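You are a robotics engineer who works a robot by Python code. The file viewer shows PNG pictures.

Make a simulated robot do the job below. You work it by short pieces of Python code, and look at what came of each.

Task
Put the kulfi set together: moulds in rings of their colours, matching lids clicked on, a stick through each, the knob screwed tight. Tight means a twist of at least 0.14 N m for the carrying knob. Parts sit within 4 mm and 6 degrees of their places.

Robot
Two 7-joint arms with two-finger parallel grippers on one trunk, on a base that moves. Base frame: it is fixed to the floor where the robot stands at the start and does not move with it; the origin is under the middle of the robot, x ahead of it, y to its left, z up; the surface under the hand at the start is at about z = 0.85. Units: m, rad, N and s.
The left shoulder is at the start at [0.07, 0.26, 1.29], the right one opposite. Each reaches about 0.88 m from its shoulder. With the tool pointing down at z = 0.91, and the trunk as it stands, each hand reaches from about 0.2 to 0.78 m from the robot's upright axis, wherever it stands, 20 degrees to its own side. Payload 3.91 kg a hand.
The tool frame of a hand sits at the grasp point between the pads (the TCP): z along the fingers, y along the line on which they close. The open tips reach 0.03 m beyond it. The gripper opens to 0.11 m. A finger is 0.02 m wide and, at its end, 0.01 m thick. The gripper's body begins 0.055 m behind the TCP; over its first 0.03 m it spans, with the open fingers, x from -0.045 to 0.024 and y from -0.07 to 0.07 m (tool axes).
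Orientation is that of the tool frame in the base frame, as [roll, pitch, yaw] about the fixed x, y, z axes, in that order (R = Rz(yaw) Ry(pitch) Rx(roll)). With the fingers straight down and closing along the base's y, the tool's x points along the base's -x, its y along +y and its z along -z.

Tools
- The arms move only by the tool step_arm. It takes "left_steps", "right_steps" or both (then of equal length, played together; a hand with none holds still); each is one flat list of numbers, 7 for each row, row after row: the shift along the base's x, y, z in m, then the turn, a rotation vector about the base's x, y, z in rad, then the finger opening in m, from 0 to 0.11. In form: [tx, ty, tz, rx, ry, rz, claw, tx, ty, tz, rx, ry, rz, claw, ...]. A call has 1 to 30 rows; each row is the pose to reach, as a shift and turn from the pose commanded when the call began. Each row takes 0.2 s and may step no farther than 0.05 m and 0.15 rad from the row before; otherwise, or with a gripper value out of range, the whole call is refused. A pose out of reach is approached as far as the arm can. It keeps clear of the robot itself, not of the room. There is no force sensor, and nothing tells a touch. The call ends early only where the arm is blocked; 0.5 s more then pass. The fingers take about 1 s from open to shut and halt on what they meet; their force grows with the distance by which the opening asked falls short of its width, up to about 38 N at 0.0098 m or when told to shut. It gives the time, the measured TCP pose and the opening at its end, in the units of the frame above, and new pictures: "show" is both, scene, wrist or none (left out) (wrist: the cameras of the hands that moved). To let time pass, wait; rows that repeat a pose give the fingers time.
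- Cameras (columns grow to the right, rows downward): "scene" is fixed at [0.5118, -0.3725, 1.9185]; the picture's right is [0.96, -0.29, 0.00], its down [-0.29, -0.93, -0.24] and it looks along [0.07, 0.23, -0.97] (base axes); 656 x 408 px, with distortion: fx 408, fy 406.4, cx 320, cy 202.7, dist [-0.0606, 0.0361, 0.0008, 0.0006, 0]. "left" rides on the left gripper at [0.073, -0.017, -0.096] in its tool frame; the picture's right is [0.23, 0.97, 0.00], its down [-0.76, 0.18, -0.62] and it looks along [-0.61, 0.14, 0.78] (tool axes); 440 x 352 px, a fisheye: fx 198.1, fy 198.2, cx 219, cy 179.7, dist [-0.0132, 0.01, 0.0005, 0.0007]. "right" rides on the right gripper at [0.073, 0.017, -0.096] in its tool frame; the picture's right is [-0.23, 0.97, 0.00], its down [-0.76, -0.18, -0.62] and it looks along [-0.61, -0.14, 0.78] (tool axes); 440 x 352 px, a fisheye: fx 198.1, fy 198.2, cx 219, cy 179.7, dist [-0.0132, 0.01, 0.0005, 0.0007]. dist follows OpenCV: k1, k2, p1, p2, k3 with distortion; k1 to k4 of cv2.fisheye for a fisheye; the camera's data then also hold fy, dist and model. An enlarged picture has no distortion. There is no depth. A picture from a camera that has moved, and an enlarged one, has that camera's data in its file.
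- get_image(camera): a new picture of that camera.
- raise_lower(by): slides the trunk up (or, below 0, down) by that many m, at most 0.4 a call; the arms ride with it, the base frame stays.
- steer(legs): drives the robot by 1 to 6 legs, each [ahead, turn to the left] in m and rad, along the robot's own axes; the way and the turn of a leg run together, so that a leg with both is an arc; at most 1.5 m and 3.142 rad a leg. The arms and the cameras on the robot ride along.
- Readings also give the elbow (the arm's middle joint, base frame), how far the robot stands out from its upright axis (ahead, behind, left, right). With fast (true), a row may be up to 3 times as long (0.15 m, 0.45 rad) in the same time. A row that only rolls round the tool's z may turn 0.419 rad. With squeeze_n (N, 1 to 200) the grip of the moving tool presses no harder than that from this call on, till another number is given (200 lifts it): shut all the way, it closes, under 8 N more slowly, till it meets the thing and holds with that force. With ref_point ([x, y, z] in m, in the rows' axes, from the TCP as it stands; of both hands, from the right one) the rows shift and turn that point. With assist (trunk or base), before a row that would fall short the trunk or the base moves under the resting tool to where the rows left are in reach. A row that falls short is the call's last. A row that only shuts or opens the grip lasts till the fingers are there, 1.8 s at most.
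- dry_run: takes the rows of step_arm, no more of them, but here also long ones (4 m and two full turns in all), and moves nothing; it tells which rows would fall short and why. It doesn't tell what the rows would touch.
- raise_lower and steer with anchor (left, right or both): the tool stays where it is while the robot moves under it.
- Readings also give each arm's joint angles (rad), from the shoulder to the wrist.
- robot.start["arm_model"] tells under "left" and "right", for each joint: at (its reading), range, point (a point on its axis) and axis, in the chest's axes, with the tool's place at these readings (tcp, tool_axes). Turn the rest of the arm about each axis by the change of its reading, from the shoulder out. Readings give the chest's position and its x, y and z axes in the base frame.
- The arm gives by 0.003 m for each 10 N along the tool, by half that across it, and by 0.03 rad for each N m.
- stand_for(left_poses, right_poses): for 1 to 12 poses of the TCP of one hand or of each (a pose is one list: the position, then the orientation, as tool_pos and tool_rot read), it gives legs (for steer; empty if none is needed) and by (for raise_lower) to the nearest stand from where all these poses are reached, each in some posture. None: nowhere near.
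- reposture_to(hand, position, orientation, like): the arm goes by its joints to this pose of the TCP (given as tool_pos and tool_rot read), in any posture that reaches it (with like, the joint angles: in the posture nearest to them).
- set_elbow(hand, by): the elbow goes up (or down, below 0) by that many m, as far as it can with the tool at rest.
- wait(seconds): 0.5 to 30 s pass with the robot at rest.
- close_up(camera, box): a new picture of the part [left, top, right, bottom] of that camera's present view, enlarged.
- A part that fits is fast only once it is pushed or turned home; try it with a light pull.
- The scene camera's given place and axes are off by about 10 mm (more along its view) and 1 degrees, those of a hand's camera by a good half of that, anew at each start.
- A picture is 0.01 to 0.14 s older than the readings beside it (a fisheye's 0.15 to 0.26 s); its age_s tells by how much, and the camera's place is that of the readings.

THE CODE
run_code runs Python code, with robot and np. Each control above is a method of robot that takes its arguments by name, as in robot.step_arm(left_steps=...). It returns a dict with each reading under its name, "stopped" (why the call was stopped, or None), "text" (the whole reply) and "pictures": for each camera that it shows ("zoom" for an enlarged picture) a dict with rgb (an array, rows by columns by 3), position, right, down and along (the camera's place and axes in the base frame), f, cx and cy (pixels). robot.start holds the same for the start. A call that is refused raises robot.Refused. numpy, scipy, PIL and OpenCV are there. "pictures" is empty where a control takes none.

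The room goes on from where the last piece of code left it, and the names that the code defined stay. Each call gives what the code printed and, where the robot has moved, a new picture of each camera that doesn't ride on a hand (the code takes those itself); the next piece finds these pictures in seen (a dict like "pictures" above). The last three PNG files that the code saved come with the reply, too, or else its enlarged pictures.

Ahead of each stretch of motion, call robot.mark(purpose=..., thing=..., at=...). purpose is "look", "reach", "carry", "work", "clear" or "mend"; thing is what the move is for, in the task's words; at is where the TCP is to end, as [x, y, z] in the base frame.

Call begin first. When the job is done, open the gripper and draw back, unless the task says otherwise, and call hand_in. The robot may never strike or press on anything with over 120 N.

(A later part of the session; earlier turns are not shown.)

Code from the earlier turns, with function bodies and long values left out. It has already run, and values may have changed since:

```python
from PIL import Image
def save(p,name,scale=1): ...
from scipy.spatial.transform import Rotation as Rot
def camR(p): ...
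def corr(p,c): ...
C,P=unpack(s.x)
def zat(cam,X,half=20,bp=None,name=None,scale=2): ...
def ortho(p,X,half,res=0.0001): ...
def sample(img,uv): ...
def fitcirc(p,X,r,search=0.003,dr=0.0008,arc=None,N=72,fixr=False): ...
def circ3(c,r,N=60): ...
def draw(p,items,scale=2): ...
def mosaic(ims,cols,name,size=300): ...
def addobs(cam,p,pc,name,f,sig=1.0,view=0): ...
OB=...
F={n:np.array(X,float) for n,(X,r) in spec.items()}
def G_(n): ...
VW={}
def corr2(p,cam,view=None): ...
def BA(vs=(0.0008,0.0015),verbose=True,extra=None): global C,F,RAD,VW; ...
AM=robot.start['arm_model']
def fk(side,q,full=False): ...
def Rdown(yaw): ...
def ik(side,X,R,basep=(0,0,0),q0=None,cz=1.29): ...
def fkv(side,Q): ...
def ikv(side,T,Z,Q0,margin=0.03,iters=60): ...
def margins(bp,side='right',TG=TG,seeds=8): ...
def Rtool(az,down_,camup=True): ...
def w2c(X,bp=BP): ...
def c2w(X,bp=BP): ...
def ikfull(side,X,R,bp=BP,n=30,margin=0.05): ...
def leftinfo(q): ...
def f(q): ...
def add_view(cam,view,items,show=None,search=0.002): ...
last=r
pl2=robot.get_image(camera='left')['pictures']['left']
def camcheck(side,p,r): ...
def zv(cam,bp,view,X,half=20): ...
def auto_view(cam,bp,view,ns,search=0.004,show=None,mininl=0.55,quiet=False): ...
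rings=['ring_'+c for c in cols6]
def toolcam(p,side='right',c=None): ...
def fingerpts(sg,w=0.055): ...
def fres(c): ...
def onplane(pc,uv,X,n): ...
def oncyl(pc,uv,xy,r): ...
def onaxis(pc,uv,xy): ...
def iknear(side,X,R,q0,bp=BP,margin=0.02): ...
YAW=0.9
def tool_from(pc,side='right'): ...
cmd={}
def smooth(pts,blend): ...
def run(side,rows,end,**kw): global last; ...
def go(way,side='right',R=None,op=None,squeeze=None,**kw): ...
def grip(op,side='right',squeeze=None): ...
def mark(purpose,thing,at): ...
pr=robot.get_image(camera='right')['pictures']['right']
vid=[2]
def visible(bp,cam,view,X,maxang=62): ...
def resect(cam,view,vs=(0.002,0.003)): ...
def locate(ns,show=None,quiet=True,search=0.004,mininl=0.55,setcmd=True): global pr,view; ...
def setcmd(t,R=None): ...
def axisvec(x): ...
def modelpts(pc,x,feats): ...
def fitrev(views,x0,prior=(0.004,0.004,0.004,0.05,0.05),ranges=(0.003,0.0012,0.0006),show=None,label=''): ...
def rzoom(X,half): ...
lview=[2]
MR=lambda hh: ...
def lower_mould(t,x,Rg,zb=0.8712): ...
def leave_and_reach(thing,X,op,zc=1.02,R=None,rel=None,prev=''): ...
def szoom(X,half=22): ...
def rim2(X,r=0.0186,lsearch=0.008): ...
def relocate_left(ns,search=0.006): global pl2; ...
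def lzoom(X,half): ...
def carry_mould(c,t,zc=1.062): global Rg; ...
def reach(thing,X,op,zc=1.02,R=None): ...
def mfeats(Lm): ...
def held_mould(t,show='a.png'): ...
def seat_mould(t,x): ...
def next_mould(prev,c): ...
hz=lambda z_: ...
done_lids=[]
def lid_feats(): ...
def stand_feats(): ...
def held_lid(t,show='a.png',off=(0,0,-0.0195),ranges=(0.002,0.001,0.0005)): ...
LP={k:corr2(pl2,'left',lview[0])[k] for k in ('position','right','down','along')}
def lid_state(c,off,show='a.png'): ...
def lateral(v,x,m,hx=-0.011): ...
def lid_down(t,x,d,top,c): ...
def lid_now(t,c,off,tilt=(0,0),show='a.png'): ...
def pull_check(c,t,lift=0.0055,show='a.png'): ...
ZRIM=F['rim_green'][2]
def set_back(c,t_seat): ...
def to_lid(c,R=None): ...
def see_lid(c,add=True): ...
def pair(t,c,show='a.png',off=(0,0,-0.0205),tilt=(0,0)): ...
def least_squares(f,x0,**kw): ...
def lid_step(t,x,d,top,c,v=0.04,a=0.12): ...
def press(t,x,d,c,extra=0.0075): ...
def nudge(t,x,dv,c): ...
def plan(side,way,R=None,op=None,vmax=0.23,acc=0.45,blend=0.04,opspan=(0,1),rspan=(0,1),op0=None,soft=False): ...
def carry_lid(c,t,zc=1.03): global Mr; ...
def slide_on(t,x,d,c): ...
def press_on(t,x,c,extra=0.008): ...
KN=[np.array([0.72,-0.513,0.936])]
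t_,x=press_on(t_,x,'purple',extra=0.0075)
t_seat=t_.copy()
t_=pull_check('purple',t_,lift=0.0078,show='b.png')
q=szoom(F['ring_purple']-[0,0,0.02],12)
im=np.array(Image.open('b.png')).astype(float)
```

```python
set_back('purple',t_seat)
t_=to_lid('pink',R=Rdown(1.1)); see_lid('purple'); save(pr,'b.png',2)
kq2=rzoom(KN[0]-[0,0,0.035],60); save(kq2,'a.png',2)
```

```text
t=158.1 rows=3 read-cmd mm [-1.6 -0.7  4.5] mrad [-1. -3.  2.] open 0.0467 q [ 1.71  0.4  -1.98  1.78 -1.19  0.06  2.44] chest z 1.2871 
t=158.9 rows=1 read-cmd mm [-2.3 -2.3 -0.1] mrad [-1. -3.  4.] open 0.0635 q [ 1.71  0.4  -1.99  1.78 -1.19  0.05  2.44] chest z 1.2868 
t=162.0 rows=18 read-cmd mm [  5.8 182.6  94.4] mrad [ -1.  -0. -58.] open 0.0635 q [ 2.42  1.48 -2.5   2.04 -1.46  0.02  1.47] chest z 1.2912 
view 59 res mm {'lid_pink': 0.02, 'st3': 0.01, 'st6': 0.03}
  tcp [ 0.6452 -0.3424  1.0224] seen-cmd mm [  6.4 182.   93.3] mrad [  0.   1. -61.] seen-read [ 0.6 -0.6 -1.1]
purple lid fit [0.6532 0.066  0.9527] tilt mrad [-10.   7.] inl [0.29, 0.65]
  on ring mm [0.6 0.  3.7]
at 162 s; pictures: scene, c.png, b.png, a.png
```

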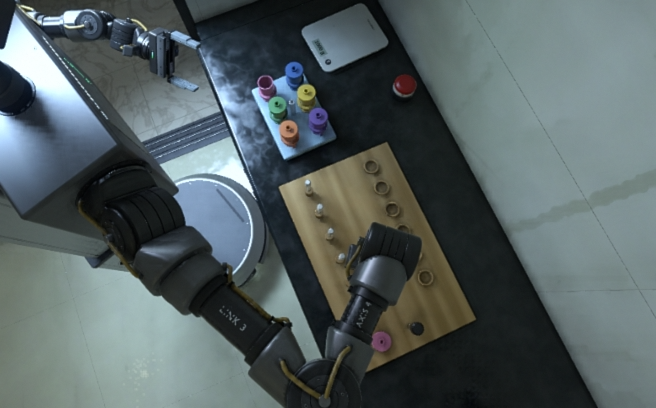

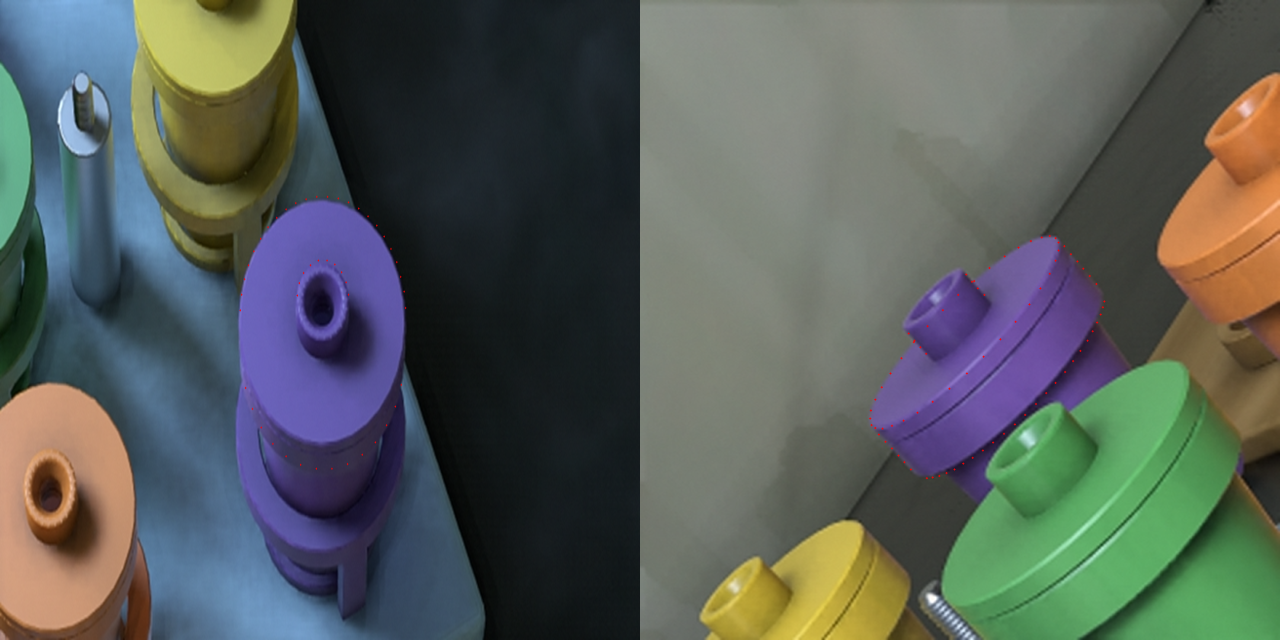

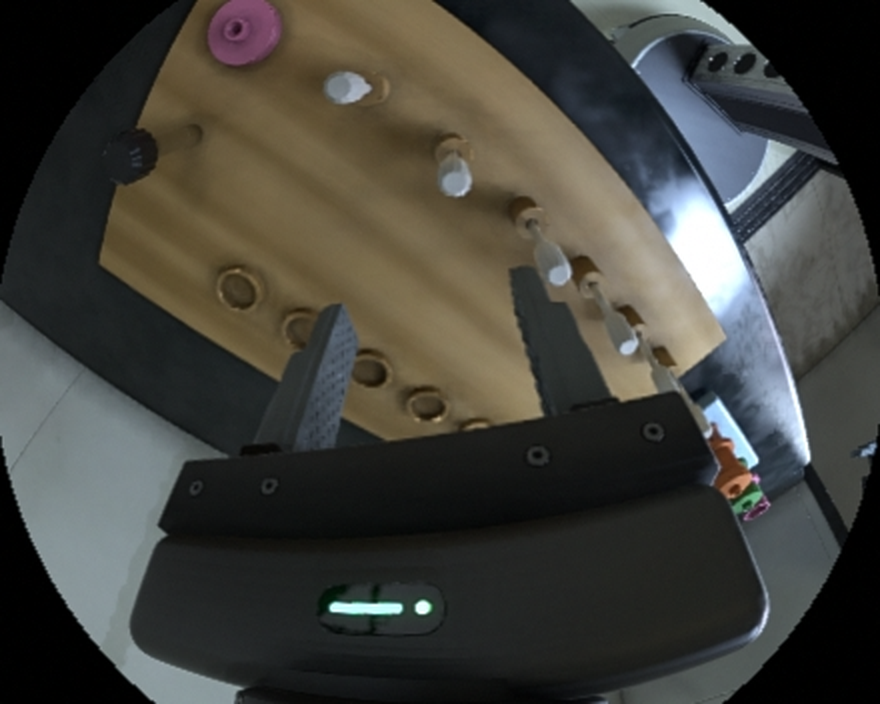

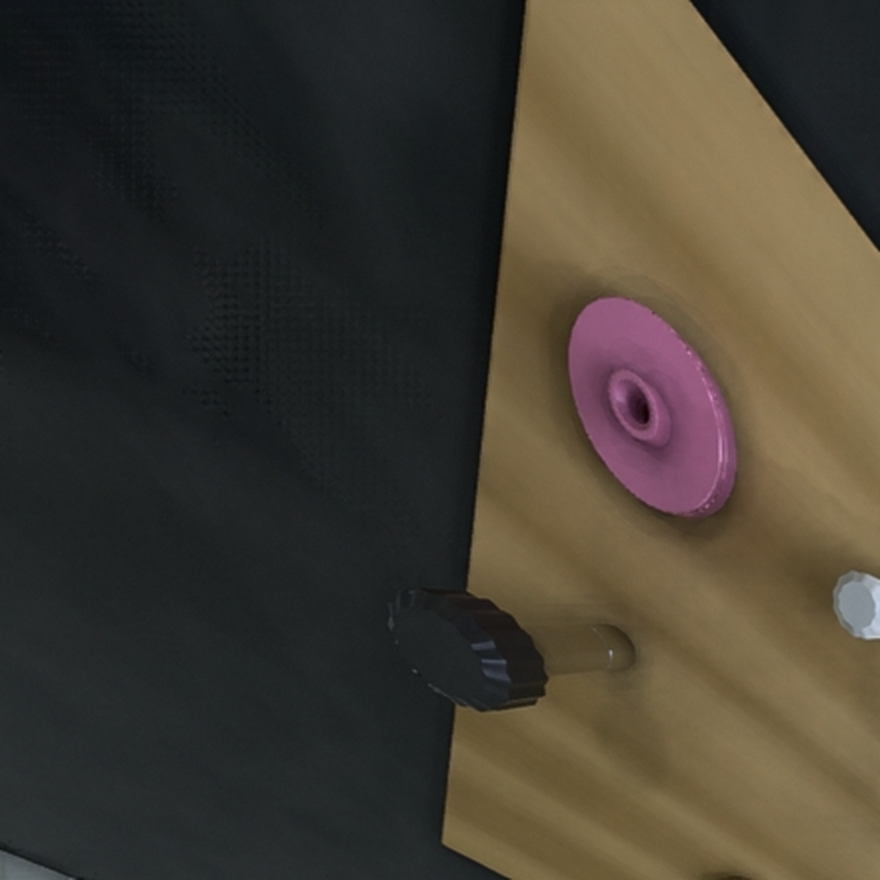

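```python
print(last['text'])
def pathcheck(pts,cz,q0,yaw=0.9):
    bp=(0.112,0.023,0.414,cz); q=np.array(q0); worst=0; mm=9
    lo,hi=np.array(AM['right']['range']).T
    for a,b in zip(pts[:-1],pts[1:]):
        n=int(np.linalg.norm(np.array(b)-a)/0.04)+1
        for t in np.linspace(0,1,n+1)[1:]:
            Q,e=ikv('right',w2c(np.array(a)*(1-t)+np.array(b)*t,bp)[None],np.array([[0,0,-1.]]),q[None],margin=0.07,iters=30); q=Q[0]; worst=max(worst,e[0])
    return round(worst*1000,1)
q0=last['right_joint angles']; cur=np.array(last['right_tool_pos'])
P3=lambda n,z:np.r_[F[n][:2],z]
for cz in (1.29,1.36,1.39,1.42):
    out={'pink':pathcheck([cur,P3('lid_pink',1.0),P3('lid_pink',0.888),P3('lid_pink',1.01),P3('ring_pink',1.02),P3('ring_pink',0.965)],cz,q0)}
    for i in range(1,7): out['st%d'%i]=pathcheck([P3('ring_blue',0.99),P3('ring_blue',1.05),P3('st%d'%i,1.03),P3('st%d'%i,0.96),P3('st%d'%i,1.02),np.array([0.65,-0.05,1.1]),P3('ring_blue',1.1)],cz,[1.69,0,-2,1.37,-1.17,0.2,2.47])
    out['knob']=pathcheck([P3('ring_orange',1.05),np.r_[KN[0][:2],1.02],np.r_[KN[0][:2],0.94],np.r_[KN[0][:2],1.03],P3('ring_stud',1.11),P3('ring_stud',1.0)],cz,[1.74,0.37,-2,2.1,-1.17,0,2.77])
    print(cz,out)
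```

```text
time: 162.0
left_tool_pos: [0.3673, 0.2787, 1.0056]
left_tool_rot: [-1.553, -0.598, -2.336]
left_opening: 0.1099
left_joint angles: [-0.209, 0.78, -0.403, 2.283, -0.408, 0.164, 2.751]
left_elbow: [-0.0618, 0.5167, 1.0144]
right_tool_pos: [0.6446, -0.3418, 1.0235]
right_tool_rot: [-3.141, -0.001, -2.1]
right_opening: 0.0635
right_joint angles: [2.419, 1.478, -2.503, 2.037, -1.464, 0.023, 1.471]
right_elbow: [0.4818, -0.5069, 1.3153]
right hand out of reach, approached as far as the arm can: row 12 (row 12: joint 3, 5 at its end (1 is at the shoulder); short by 0.043 m and 0.017 rad)
right joints allow a turn about the tool's z of: [1.396, -4.363]
trunk travel left (down, up): [-0.8, 0.14]
robot x, y, heading: [0.1116, 0.0236, 0.41]
stands out: [0.393, 0.284, 0.599, 0.706]
chest position: [0.1123, 0.0232, 1.2912]
chest axes: [[0.9152, 0.403, -0.0005], [-0.403, 0.9152, -0.0002], [0.0004, 0.0004, 1.0]]
1.29 {'pink': np.float64(232.9), 'st1': np.float64(0.0), 'st2': np.float64(0.0), 'st3': np.float64(0.0), 'st4': np.float64(60.1), 'st5': np.float64(184.1), 'st6': np.float64(184.1), 'knob': np.float64(43.8)}
1.36 {'pink': np.float64(0.0), 'st1': np.float64(0.0), 'st2': np.float64(0.0), 'st3': np.float64(0.0), 'st4': np.float64(0.0), 'st5': np.float64(0.0), 'st6': np.float64(0.0), 'knob': np.float64(0.0)}
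1.39 {'pink': np.float64(0.0), 'st1': np.float64(0.0), 'st2': np.float64(0.0), 'st3': np.float64(0.0), 'st4': np.float64(0.0), 'st5': np.float64(0.0), 'st6': np.float64(0.0), 'knob': np.float64(0.0)}
1.42 {'pink': np.float64(0.0), 'st1': np.float64(0.0), 'st2': np.float64(0.0), 'st3': np.float64(0.0), 'st4': np.float64(0.0), 'st5': np.float64(0.0), 'st6': np.float64(0.0), 'knob': np.float64(0.0)}
at 162 s; pictures: none, as the robot has not moved
```

```python
mark('reach','pink lid',F['lid_pink']+[0,0,0.0195])
r=robot.raise_lower(by=0.10,anchor='both'); last=r; print(r['text'])
cmd['right']=[np.array(r['right_tool_pos']),Rot.from_euler('xyz',r['right_tool_rot']),0.064]
t_,R_=locate(['lid_pink']+['st%d'%i for i in range(1,7)])
Ld=F['lid_pink']; yaw_now=(R_*Rdown(0).inv()).as_rotvec(); print(yaw_now)
setcmd(t_,R_)
rows,end=plan('right',[np.r_[Ld[:2],1.015],Ld+[0,0,0.06]],R=Rdown(1.1),op=0.064,blend=0.045)
print(robot.dry_run(right_steps=[float(v) for v in rows.ravel()])['text'])
```

```text
time: 164.2
left_tool_pos: [0.3663, 0.2773, 1.0062]
left_tool_rot: [-1.553, -0.598, -2.336]
left_opening: 0.1099
left_joint angles: [-0.208, 0.696, -0.503, 1.97, -0.424, 0.368, 2.525]
left_elbow: [-0.0542, 0.4856, 1.0932]
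right_tool_pos: [0.645, -0.343, 1.0223]
right_tool_rot: [-3.141, -0.001, -2.1]
right_opening: 0.0635
right_joint angles: [2.047, 1.401, -2.55, 1.937, -1.07, -0.105, 1.417]
right_elbow: [0.5057, -0.4925, 1.4041]
trunk travel left (down, up): [-0.9, 0.04]
robot x, y, heading: [0.1116, 0.0236, 0.41]
stands out: [0.397, 0.284, 0.574, 0.703]
chest position: [0.112, 0.0226, 1.3906]
chest axes: [[0.9152, 0.4029, -0.0001], [-0.4029, 0.9152, 0.0001], [0.0001, -0.0001, 1.0]]
view 60 res mm {'lid_pink': 0.04, 'st3': 0.02, 'st6': 0.06}
  tcp [ 0.6448 -0.3415  1.0226] seen-cmd mm [-0.2  1.5  0.3] mrad [-1. -0. -4.] seen-read [-0.2  1.5  0.3]
[-0.0026  0.0009  1.0377]
every row is in reach
at 164 s; pictures: scene, 896_zoom.png, 897_zoom.png, 898_zoom.png
```

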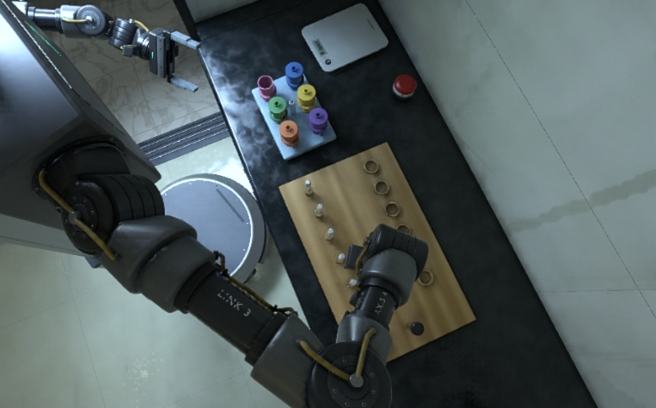

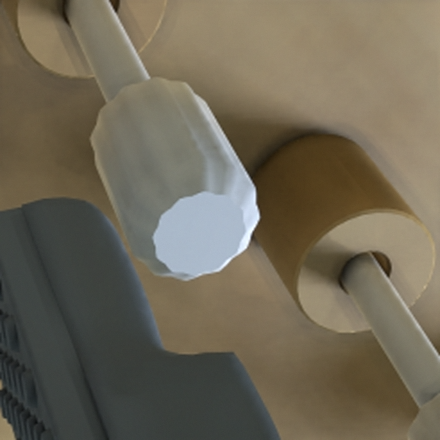

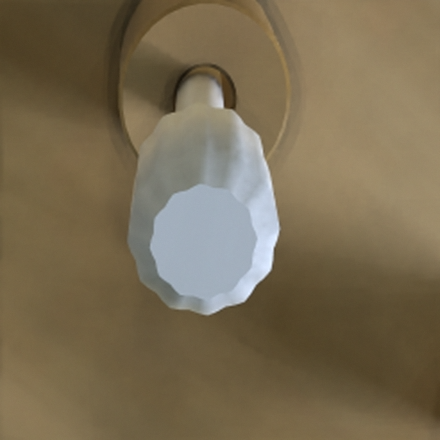

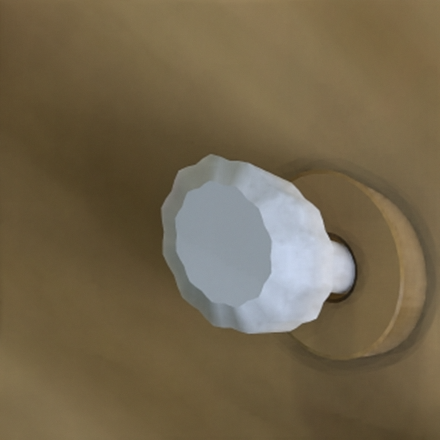

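```python
_run=run
def run(side,rows,end,**kw):
    r=_run(side,rows,end,**kw)
    if 'out of reach' in r['text']:
        print(r['text']); raise RuntimeError('fell short')
    return r
run('right',rows,end)
t_,R_=locate(['lid_pink']+['st%d'%i for i in range(1,7)]); save(pr,'b.png',2)
print((R_*Rdown(1.1).inv()).as_rotvec())
def left_fix(ns=('ring_pink','ring_green','ring_orange','ring_blue','rim_pink'),extra=()):
    global pl2,LP
    vid[0]+=1; v=vid[0]; old=dict(LP)
    pl2=robot.get_image(camera='left')['pictures']['left']
    raw=corr(pl2,C['left']); VW['left',v]=np.r_[camR(raw).T@(old['position']-raw['position']),Rot.from_matrix(camR(raw).T@camR(old)).as_rotvec()]
    n0=len(OB); auto_view('left',pl2,v,list(ns)+list(extra),search=0.005,mininl=0.36,quiet=False,show='c.png')
    for o in OB[n0:]: o['sig']=2.0
    e=resect('left',v); lview[0]=v; new=corr2(pl2,'left',v); LP={k:new[k] for k in LP}
    print(e,'moved',((new['position']-old['position'])*1000).round(1),(Rot.from_matrix(camR(new)@camR(old).T).as_rotvec()*1000).round(1))
left_fix(extra=done_lids)
```

```text
t=166.3 rows=8 read-cmd mm [-2.4 -1.3  0.3] mrad [-1.  5.  5.] open 0.0635 q [ 1.55  1.52 -2.4   1.38 -0.74  0.14  0.81] chest z 1.3858 
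view 61 res mm {'lid_pink': 0.01}
  tcp [ 0.6382 -0.5255  0.9289] seen-cmd mm [-0.6 -1.1 -0.2] mrad [1. 3. 1.] seen-read [ 1.8  0.2 -0.5]
[0.0012 0.0033 0.0013]
ring_pink d=[-0.6  0.6] r=25.22 inl=0.60
ring_green d=[-0.8  1.2] r=25.20 inl=0.60
ring_orange d=[-0.8  1.6] r=25.30 inl=0.54
ring_blue d=[-1.4  0.5] r=25.30 inl=0.46
rim_pink d=[ 0.8 -0.2] r=18.61 inl=0.71
top_green d=[-1.8  1.9] r=24.01 inl=0.39
top_blue d=[-0.5  0. ] r=24.02 inl=0.58
top_yellow d=[-3.   1.8] r=23.84 inl=0.43
top_orange d=[-1.3  1.6] r=24.05 inl=0.47
top_purple d=[ 0.1 -0.5] r=24.14 inl=0.40
{'ring_pink': 0.05, 'ring_green': 0.13, 'ring_orange': 0.21, 'ring_blue': 0.17, 'rim_pink': 0.34, 'top_green': 0.24, 'top_blue': 0.19, 'top_yellow': 0.28, 'top_orange': 0.06, 'top_purple': 0.4} moved [-0.2 -0.6  0.5] [-1.1  0.7  1.3]
at 166 s; pictures: scene, b.png, c.png
```

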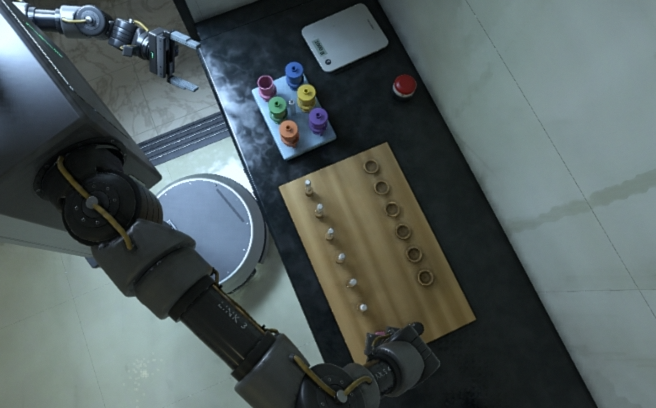

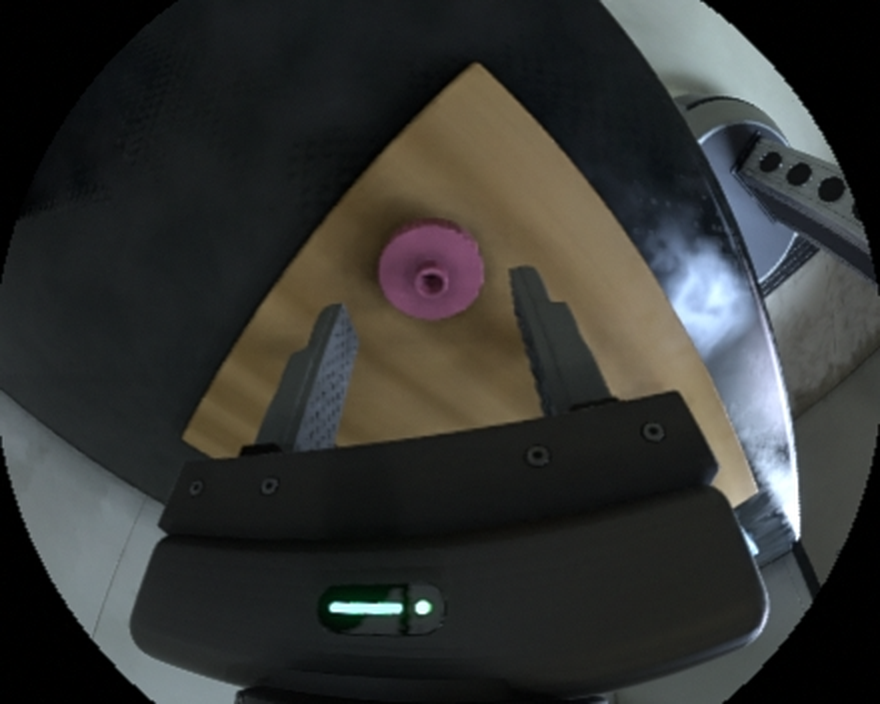

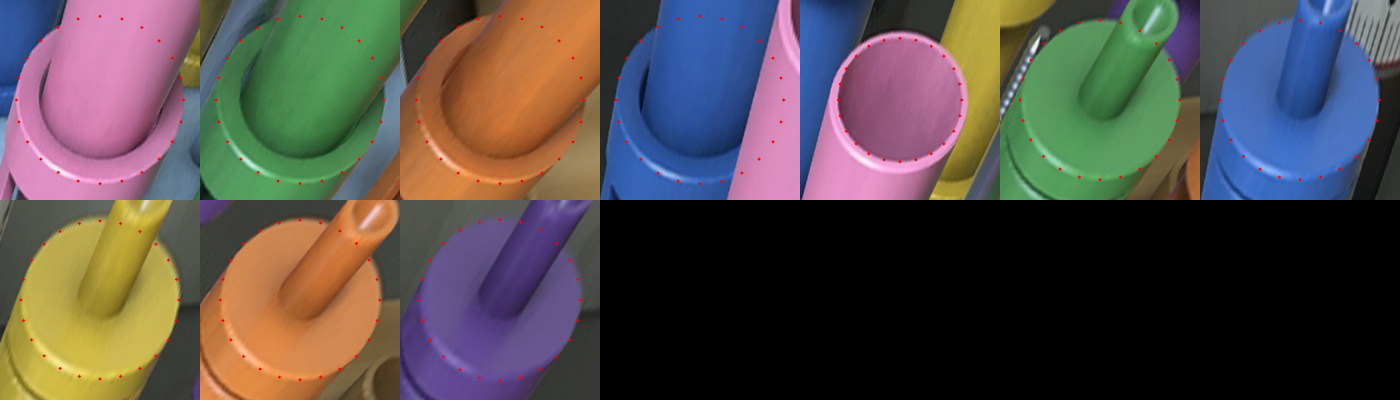

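```python
def go(way,side='right',R=None,op=None,squeeze=None,**kw):
    rows,end=plan(side,way,R,op,**kw)
    if np.linalg.norm(rows[:,:3],axis=1).max()>0.08:
        tx=robot.dry_run(**{side+'_steps':[float(v) for v in rows.ravel()]})['text']
        if 'every row is in reach' not in tx: print(tx); raise RuntimeError('dry run')
    return run(side,rows,end,**({'squeeze_n':squeeze} if squeeze else {}))
t_,d,x=carry_lid('pink',t_)
```

```text
t=167.6 rows=4 read-cmd mm [-1.5  1.3  1.3] mrad [2. 1. 3.] open 0.0636 q [ 1.34  1.42 -2.38  1.31 -0.55  0.2   0.89] chest z 1.384 
t=168.8 rows=1 read-cmd mm [-1.4  1.   1.4] mrad [ 3. -1.  3.] open 0.0459 q [ 1.34  1.42 -2.38  1.31 -0.55  0.19  0.89] chest z 1.384 
t=174.3 rows=25 read-cmd mm [-0.8  1.8  2.4] mrad [5. 1. 8.] open 0.0461 q [ 1.49 -0.   -1.92  1.55 -1.22 -0.08  2.63] chest z 1.3821 
view 63 res mm {'ring_orange': 0.58, 'ring_purple': 0.32, 'ring_green': 1.02, 'top_green': 0.18, 'top_yellow': 0.33, 'top_orange': 0.23, 'top_purple': 0.77}
  tcp [0.5481 0.2031 0.9912] seen-cmd mm [1.6 1.1 0.6] mrad [6. 1. 6.] seen-read [ 2.5 -0.7 -1.8]
 lid fit [0.5475 0.2021 0.9731] tilt mrad [ 2. -8.] inl [0.73]
 mould fit [0.5464 0.2015 0.9491] tilt mrad [ 0. -0.] inl [0.88]
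 lid fit [0.5491 0.2016 0.9724] tilt mrad [-25. -35.] inl [0.54]
 mould fit [0.5445 0.202  0.9508] tilt mrad [0. 0.] inl [0.98]
offset mm [1.62 1.15] sideways [-0.08  1.64] | right camera alone [ 1.   0.1 24. ] lid-tcp [-0.0006 -0.001  -0.0181]
at 174 s; pictures: scene, a.png
```

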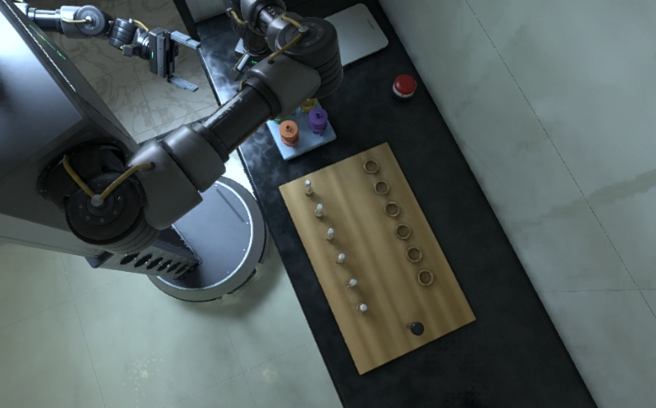

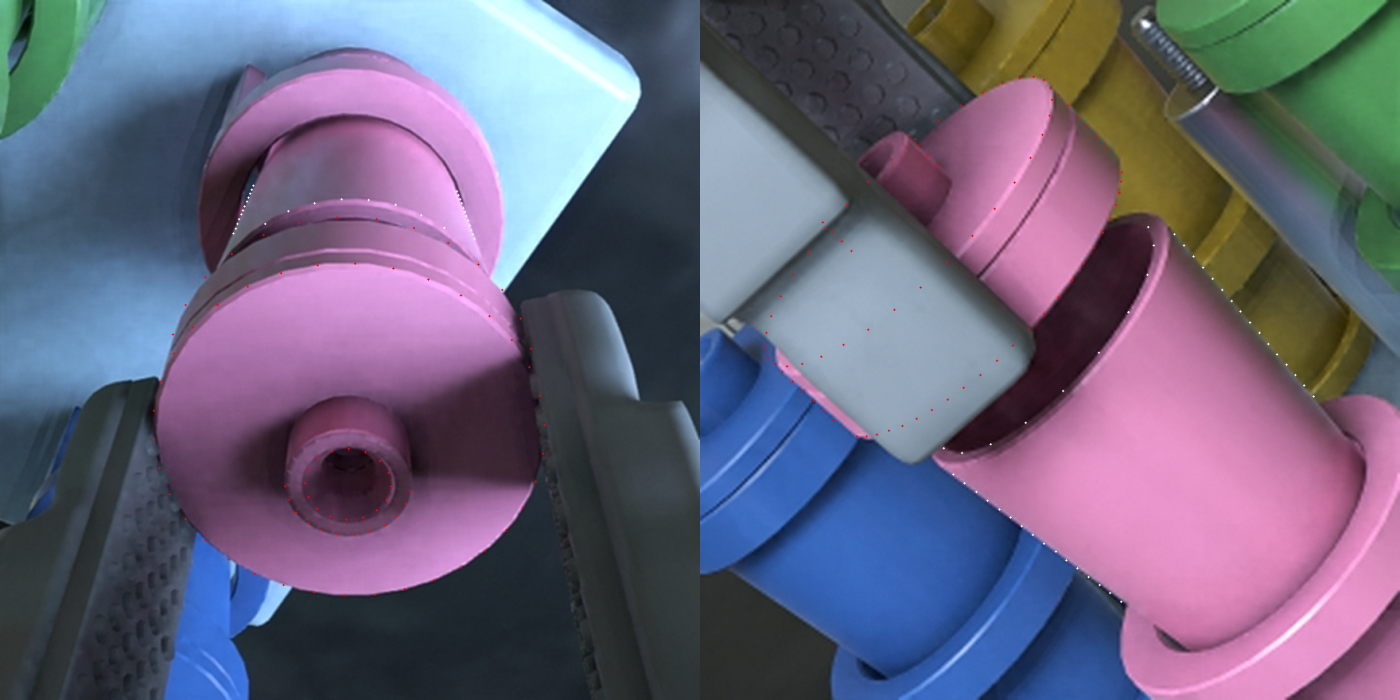

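```python
t_,d,x=lid_step(t_,x,np.array([0.0009,0.0006]),0.0148,'pink',v=0.02,a=0.06)
```

```text
t=175.4 rows=4 read-cmd mm [-3.8  0.7 -0.1] mrad [5. 1. 8.] open 0.0461 q [ 1.47 -0.   -1.93  1.54 -1.21 -0.09  2.63] chest z 1.3821 
view 64 res mm {'ring_orange': 0.55, 'ring_purple': 0.39, 'ring_green': 0.9, 'top_green': 0.16, 'top_yellow': 0.29, 'top_orange': 0.22, 'top_purple': 0.79}
  tcp [0.5462 0.2021 0.9828] seen-cmd mm [-0.9 -0.4  0.9] mrad [6. 1. 6.] seen-read [ 2.8 -1.1  0.9]
 lid fit [0.546  0.2015 0.9641] tilt mrad [ 1. -9.] inl [0.68]
 mould fit [0.5465 0.2016 0.949 ] tilt mrad [-0.  0.] inl [0.75]
 lid fit [0.5469 0.2007 0.9635] tilt mrad [ -2. -18.] inl [0.57]
 mould fit [0.5452 0.2017 0.949 ] tilt mrad [0. 0.] inl [0.91]
offset mm [-0.53 -0.03] sideways [ 0.3  -0.21] | right camera alone [-0.4 -0.5 15. ] lid-tcp [-0.0002 -0.0006 -0.0187]
at 175 s; pictures: scene, a.png
```

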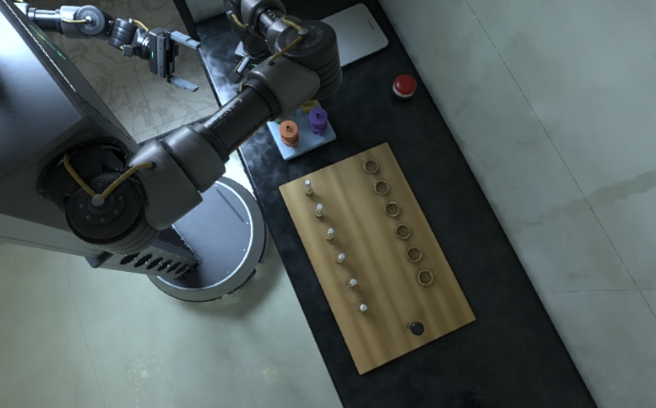

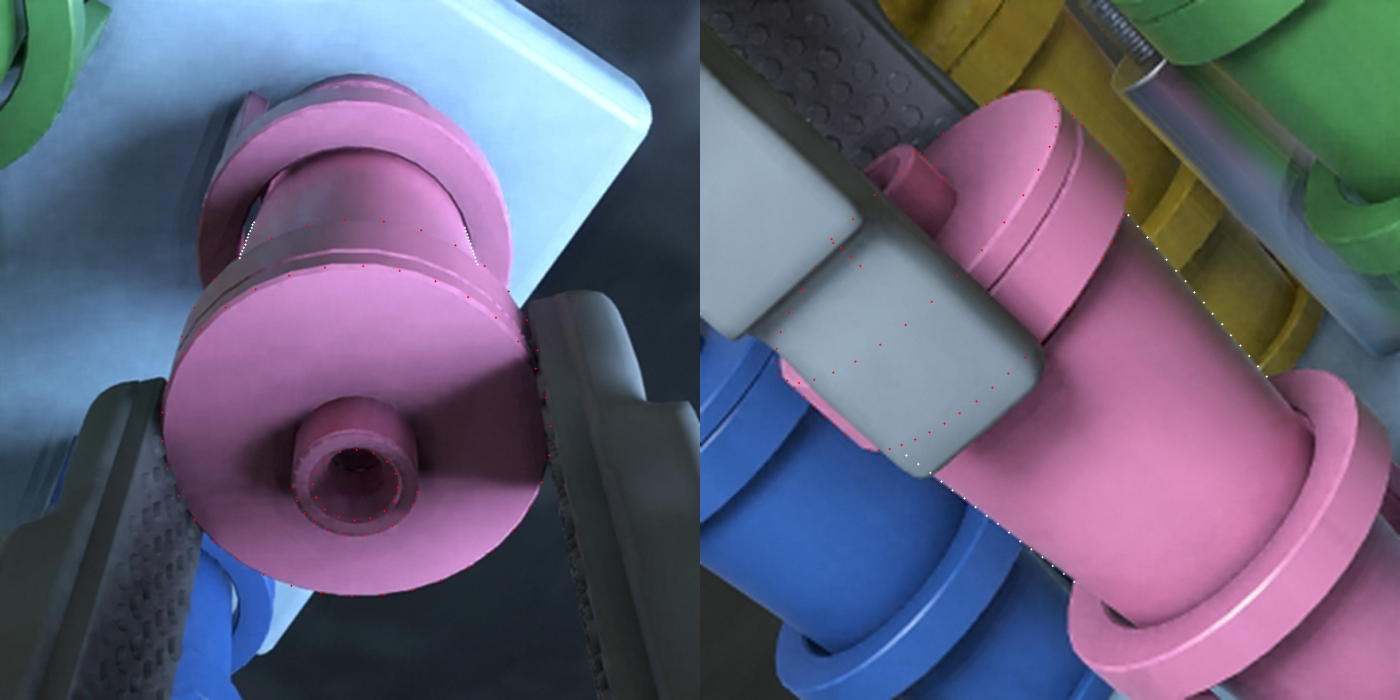

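```python
t_,x=slide_on(t_,x,np.array([-0.0003,0.0]),'pink')
assert x[2]-ZRIM<0.0100
t_,x=press_on(t_,x,'pink',extra=0.0075)
assert x[2]-ZRIM<0.0054
t_seat=t_.copy()
t_=pull_check('pink',t_,lift=0.0078,show='b.png'); print('lifted',t_-t_seat)
```

```text
t=176.4 rows=4 read-cmd mm [-0.1 -0.6 -0.9] mrad [5. 1. 8.] open 0.0461 q [ 1.46 -0.01 -1.93  1.52 -1.2  -0.1   2.62] chest z 1.3821 
view 65 res mm {'ring_orange': 0.49, 'ring_yellow': 0.19, 'ring_pink': 0.1, 'ring_purple': 0.14, 'top_green': 0.11, 'top_yellow': 0.46, 'top_orange': 0.18, 'top_purple': 0.74}
  tcp [0.5468 0.2017 0.9762] seen-cmd mm [ 0.3 -0.5  0.9] mrad [5. 4. 6.] seen-read [0.4 0.2 1.8]
 lid fit [0.5466 0.2011 0.9575] tilt mrad [ 2. -3.] inl [0.74]
 lid fit [0.547  0.2006 0.9571] tilt mrad [18. 11.] inl [0.61]
lid-rim mm [ 0.1 -0.9  8.4] left z 8.0 lid-tcp [-0.0003 -0.0006 -0.0187]
t=177.4 rows=4 read-cmd mm [-1.3 -0.7  8.3] mrad [-0. -5.  6.] open 0.0461 q [ 1.45 -0.02 -1.94  1.51 -1.2  -0.1   2.6 ] chest z 1.3821 
view 66 res mm {'ring_orange': 0.57, 'ring_blue': 0.31, 'top_green': 0.08, 'top_yellow': 0.54, 'top_orange': 0.07, 'top_purple': 0.65}
  tcp [0.5465 0.2025 0.972 ] seen-cmd mm [0.  0.3 8. ] mrad [ 2. -1.  6.] seen-read [ 1.3  1.1 -0.4]
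 lid fit [0.5463 0.2018 0.9533] tilt mrad [-2. -3.] inl [0.71]
 lid fit [0.5478 0.2019 0.9527] tilt mrad [ 5. -7.] inl [0.55]
lid-rim mm [-0.1 -0.2  4.3] left z 3.7 lid-tcp [-0.0002 -0.0007 -0.0187]
t=178.6 rows=4 read-cmd mm [-1.4 -0.  -0.7] mrad [ 3. -1.  7.] open 0.0461 q [ 1.46 -0.   -1.92  1.53 -1.21 -0.1   2.62] chest z 1.3812 
view 67 res mm {'ring_orange': 0.57, 'top_green': 0.07, 'top_yellow': 0.35, 'top_orange': 0.14, 'top_purple': 0.64}
  tcp [0.5463 0.2017 0.9784] seen-cmd mm [-0.2 -0.4 -1.4] mrad [10.  3.  7.] seen-read [ 1.2 -0.4 -0.7]
lifted [-0.0002 -0.0007  0.0064]
at 179 s; pictures: scene, a.png, b.png
```

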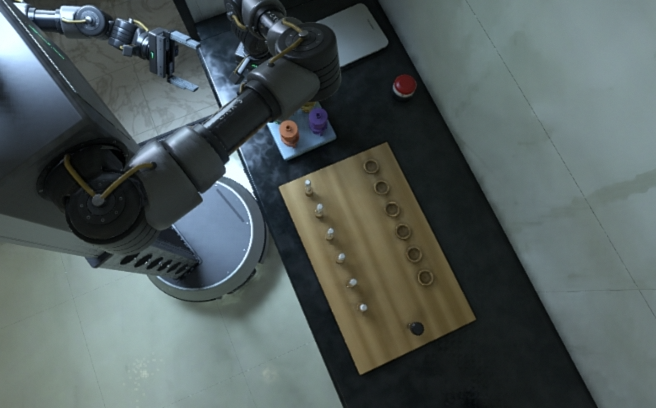

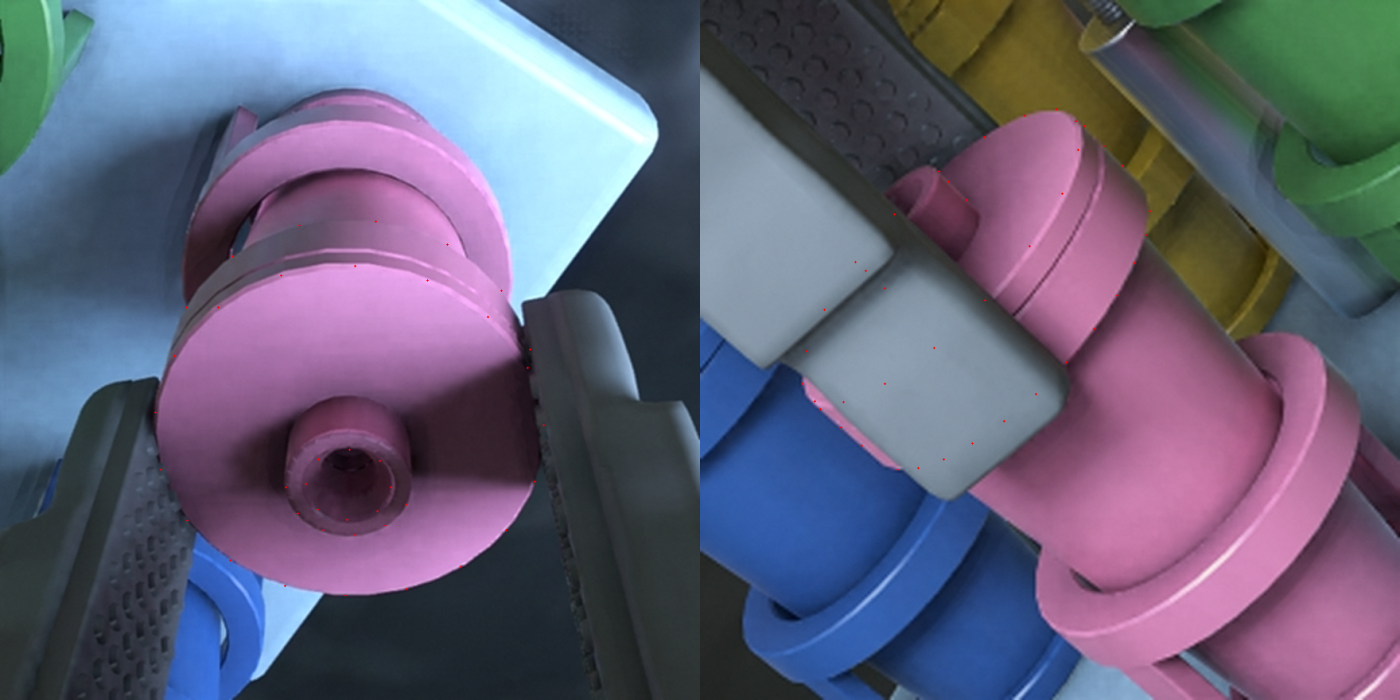

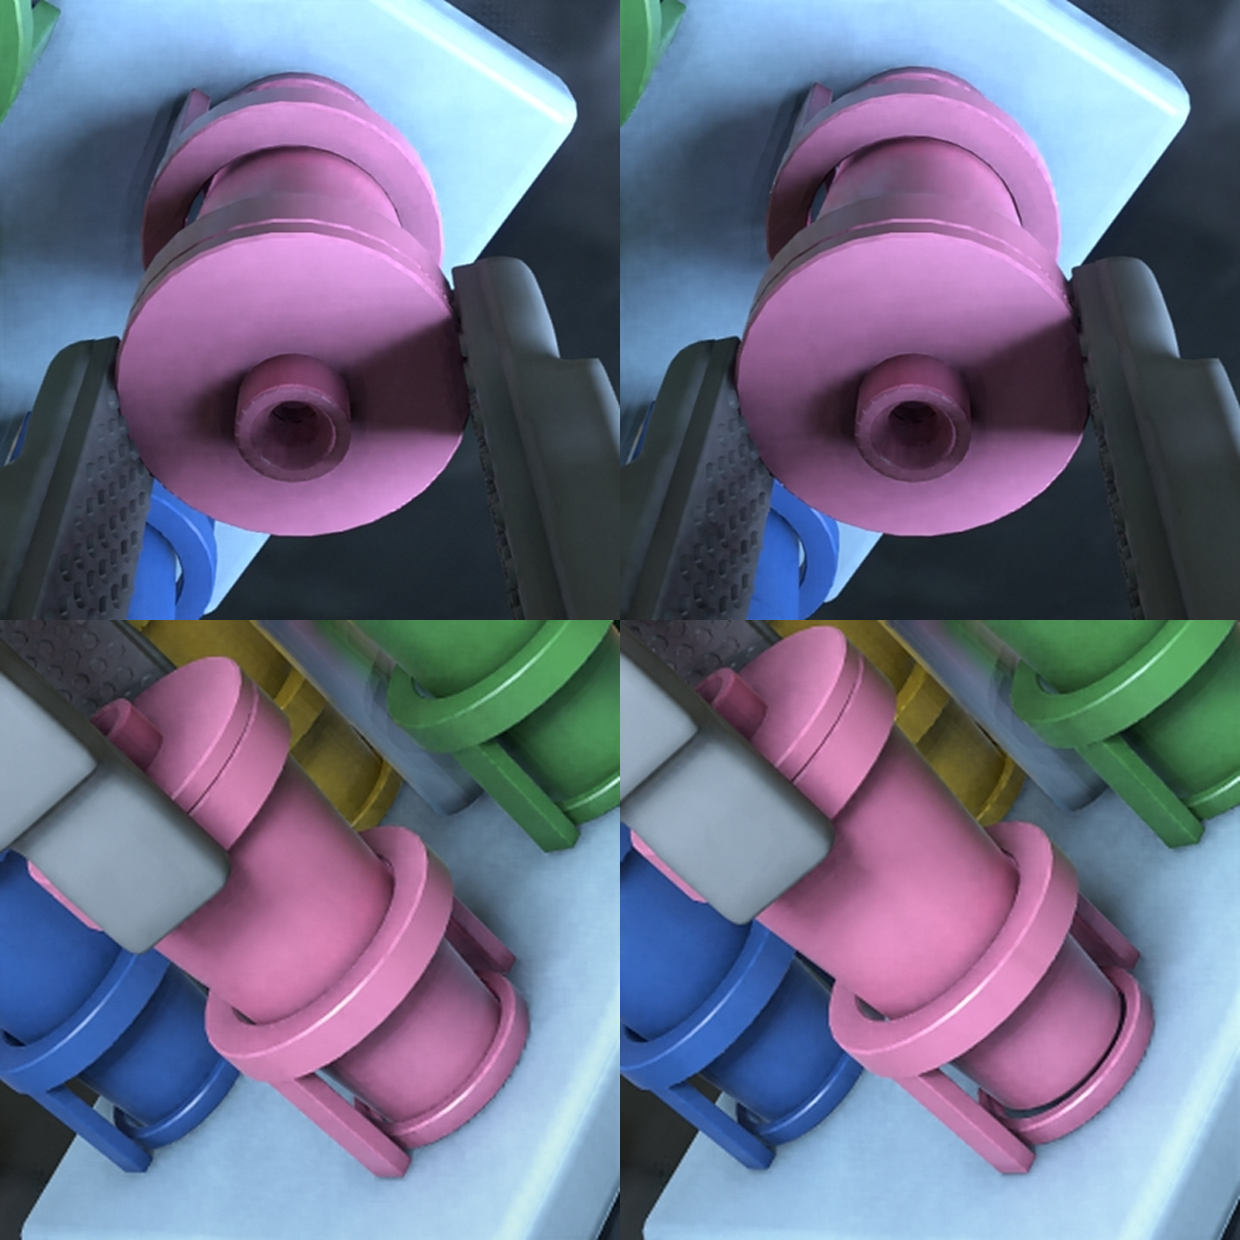

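```python
set_back('pink',t_seat)
sticks_left=['st%d'%i for i in range(1,7)]
def to_stick(n,zc=1.035):
    p=cmd['right'][0].copy(); S=F[n].copy(); mark('reach','stick',S+[0,0,0.0045])
    go([np.r_[p[:2],zc],np.r_[S[:2],zc+0.005],S+[0,0,0.046]],op=0.032,blend=[0.025,0.03],opspan=(0.35,0.85),R=Rdown(YAW))
    t,R=locate(sticks_left,mininl=0.3,show='c.png',search=0.003); return t,R
t_,R_=to_stick('st1'); save(pr,'b.png',2)
```

```text
t=179.4 rows=3 read-cmd mm [-0.3  1.   1.5] mrad [ 1. -3.  7.] open 0.0461 q [ 1.45 -0.01 -1.93  1.52 -1.21 -0.1   2.61] chest z 1.3814 
t=179.9 rows=1 read-cmd mm [-0.6 -0.3  0.2] mrad [ 1. -3.  7.] open 0.0638 q [ 1.45 -0.01 -1.93  1.52 -1.2  -0.1   2.61] chest z 1.3812 
t=182.9 rows=11 read-cmd mm [ 0.4 -0.  -1.1] mrad [3. 4. 4.] open 0.0316 q [ 1.56  0.81 -2.07  2.23 -1.16 -0.3   2.44] chest z 1.3834 
view 68 res mm {'st1': 0.02, 'st2': 0.02, 'st3': 0.01}
  tcp [ 0.5762 -0.1012  1.0032] seen-cmd mm [ 0.8 -1.1 -2.3] mrad [4. 4. 3.] seen-read [ 0.3 -1.  -1.1]
at 183 s; pictures: scene, c.png, b.png
```

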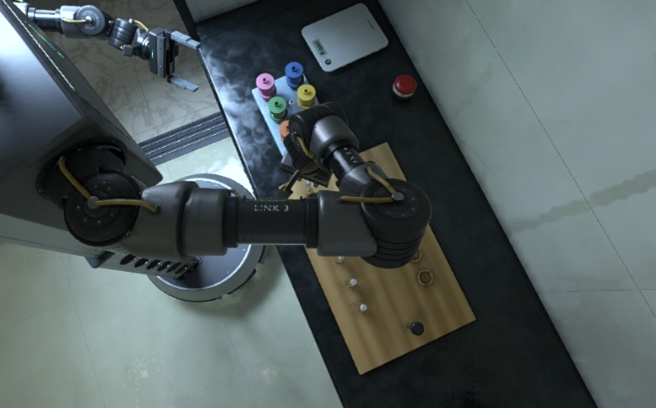

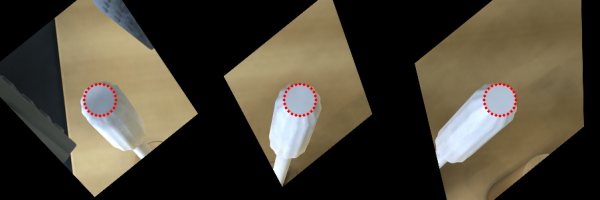

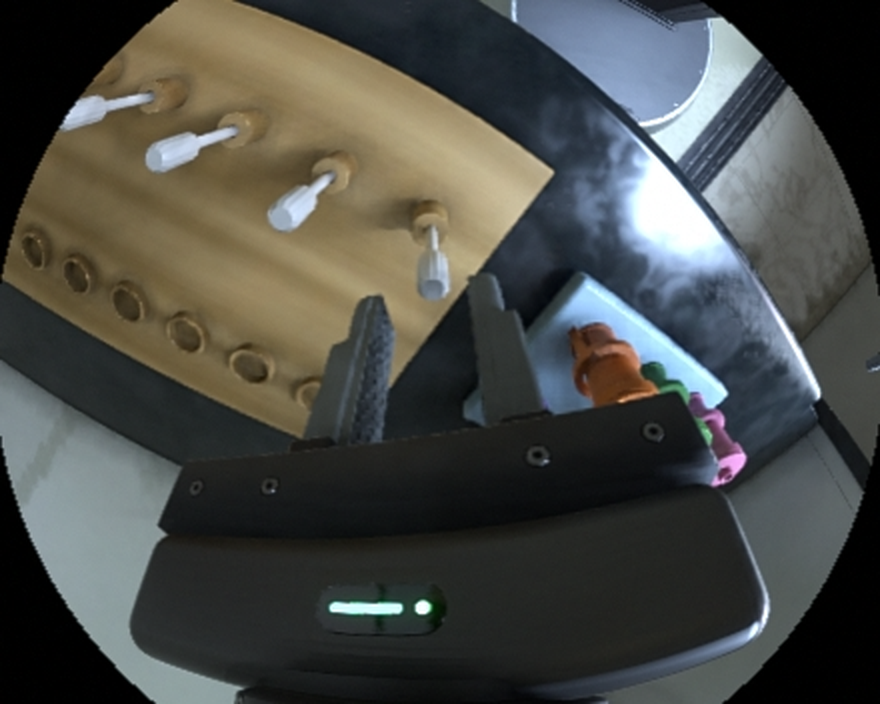

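```python
ST_R=[('circ',0,0.0049,'all',20),('sil',-0.005,0.0069,-0.025,0.0069,8),('sil',-0.045,0.003,-0.068,0.003,10)]
ST_L=[('sil',-0.005,0.0070,-0.025,0.0070,8),('sil',-0.033,0.003,-0.068,0.003,12)]
def stick_lean(n,show='a.png',left=True):
    S=F[n]; vs=[(rzoom(S-[0,0,0.03],36),ST_R)]
    if left: vs.append((lzoom(S-[0,0,0.04],26),ST_L))
    x=fitrev(vs,np.r_[S,0,0],ranges=(0.002,0.001,0.0005),prior=(0.0005,0.0005,0.0005,0.03,0.03),show=show,label=n); return x
xs=stick_lean('st1')
see_lid('pink')
def boss(c):
    return F['top_'+c]+[0,0,0.0081]
def carry_stick(n,c,t,xs,zc=1.088):
    setcmd(t); S=F[n]; G=xs[:3]-axisvec(xs)*0.015; B=boss(c)
    go([np.r_[G[:2],S[2]+0.0045]])
    r=grip(0.0,squeeze=15); assert 0.010<r['right_opening']<0.016
    sticks_left.remove(n)
    mark('carry','stick',B+[0,0,0.033])
    go([np.r_[G[:2],zc],np.r_[B[:2],zc+0.004],B+[0,0,0.118]],blend=[0.075,0.012],soft=True)
    return locate([l for l in done_lids]+rings,mininl=0.45)
t_,R_=carry_stick('st1','blue',t_,xs)
save(pr,'b.png',2); q=lzoom(boss('blue')+[0,0,0.035],30); save(q,'c.png',2)
```

```text
st1 fit [ 0.5762 -0.0996  0.9578] tilt mrad [-15.  12.] inl [0.82, 0.72]
pink lid fit [0.5465 0.2025 0.9534] tilt mrad [-7.  6.] inl [0.81, 0.65]
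  on ring mm [-0.8  0.7  4.4]
t=183.9 rows=3 read-cmd mm [-1.7  0.   0.6] mrad [3. 4. 4.] open 0.0316 q [ 1.48  0.78 -2.1   2.15 -1.08 -0.37  2.38] chest z 1.3812 
t=185.5 rows=1 read-cmd mm [-1.3  0.1  1. ] mrad [ 0. -5.  1.] open 0.0133 q [ 1.48  0.78 -2.1   2.15 -1.09 -0.37  2.38] chest z 1.3812 
t=189.0 rows=15 read-cmd mm [-0.4  0.6  2.5] mrad [1. 4. 3.] open 0.0132 q [ 1.69  0.01 -1.94  1.37 -1.23  0.19  2.45] chest z 1.3864 
view 69 res mm {'top_green': 0.32, 'top_blue': 0.08, 'top_yellow': 0.39, 'top_purple': 0.76, 'top_pink': 0.02, 'ring_blue': 0.19, 'ring_green': 0.6}
  tcp [0.63   0.2142 1.0807] seen-cmd mm [-0.1  0.5  1.5] mrad [3. 6. 6.] seen-read [ 0.4 -0.1 -0.9]
at 189 s; pictures: scene, a.png, b.png, c.png
```

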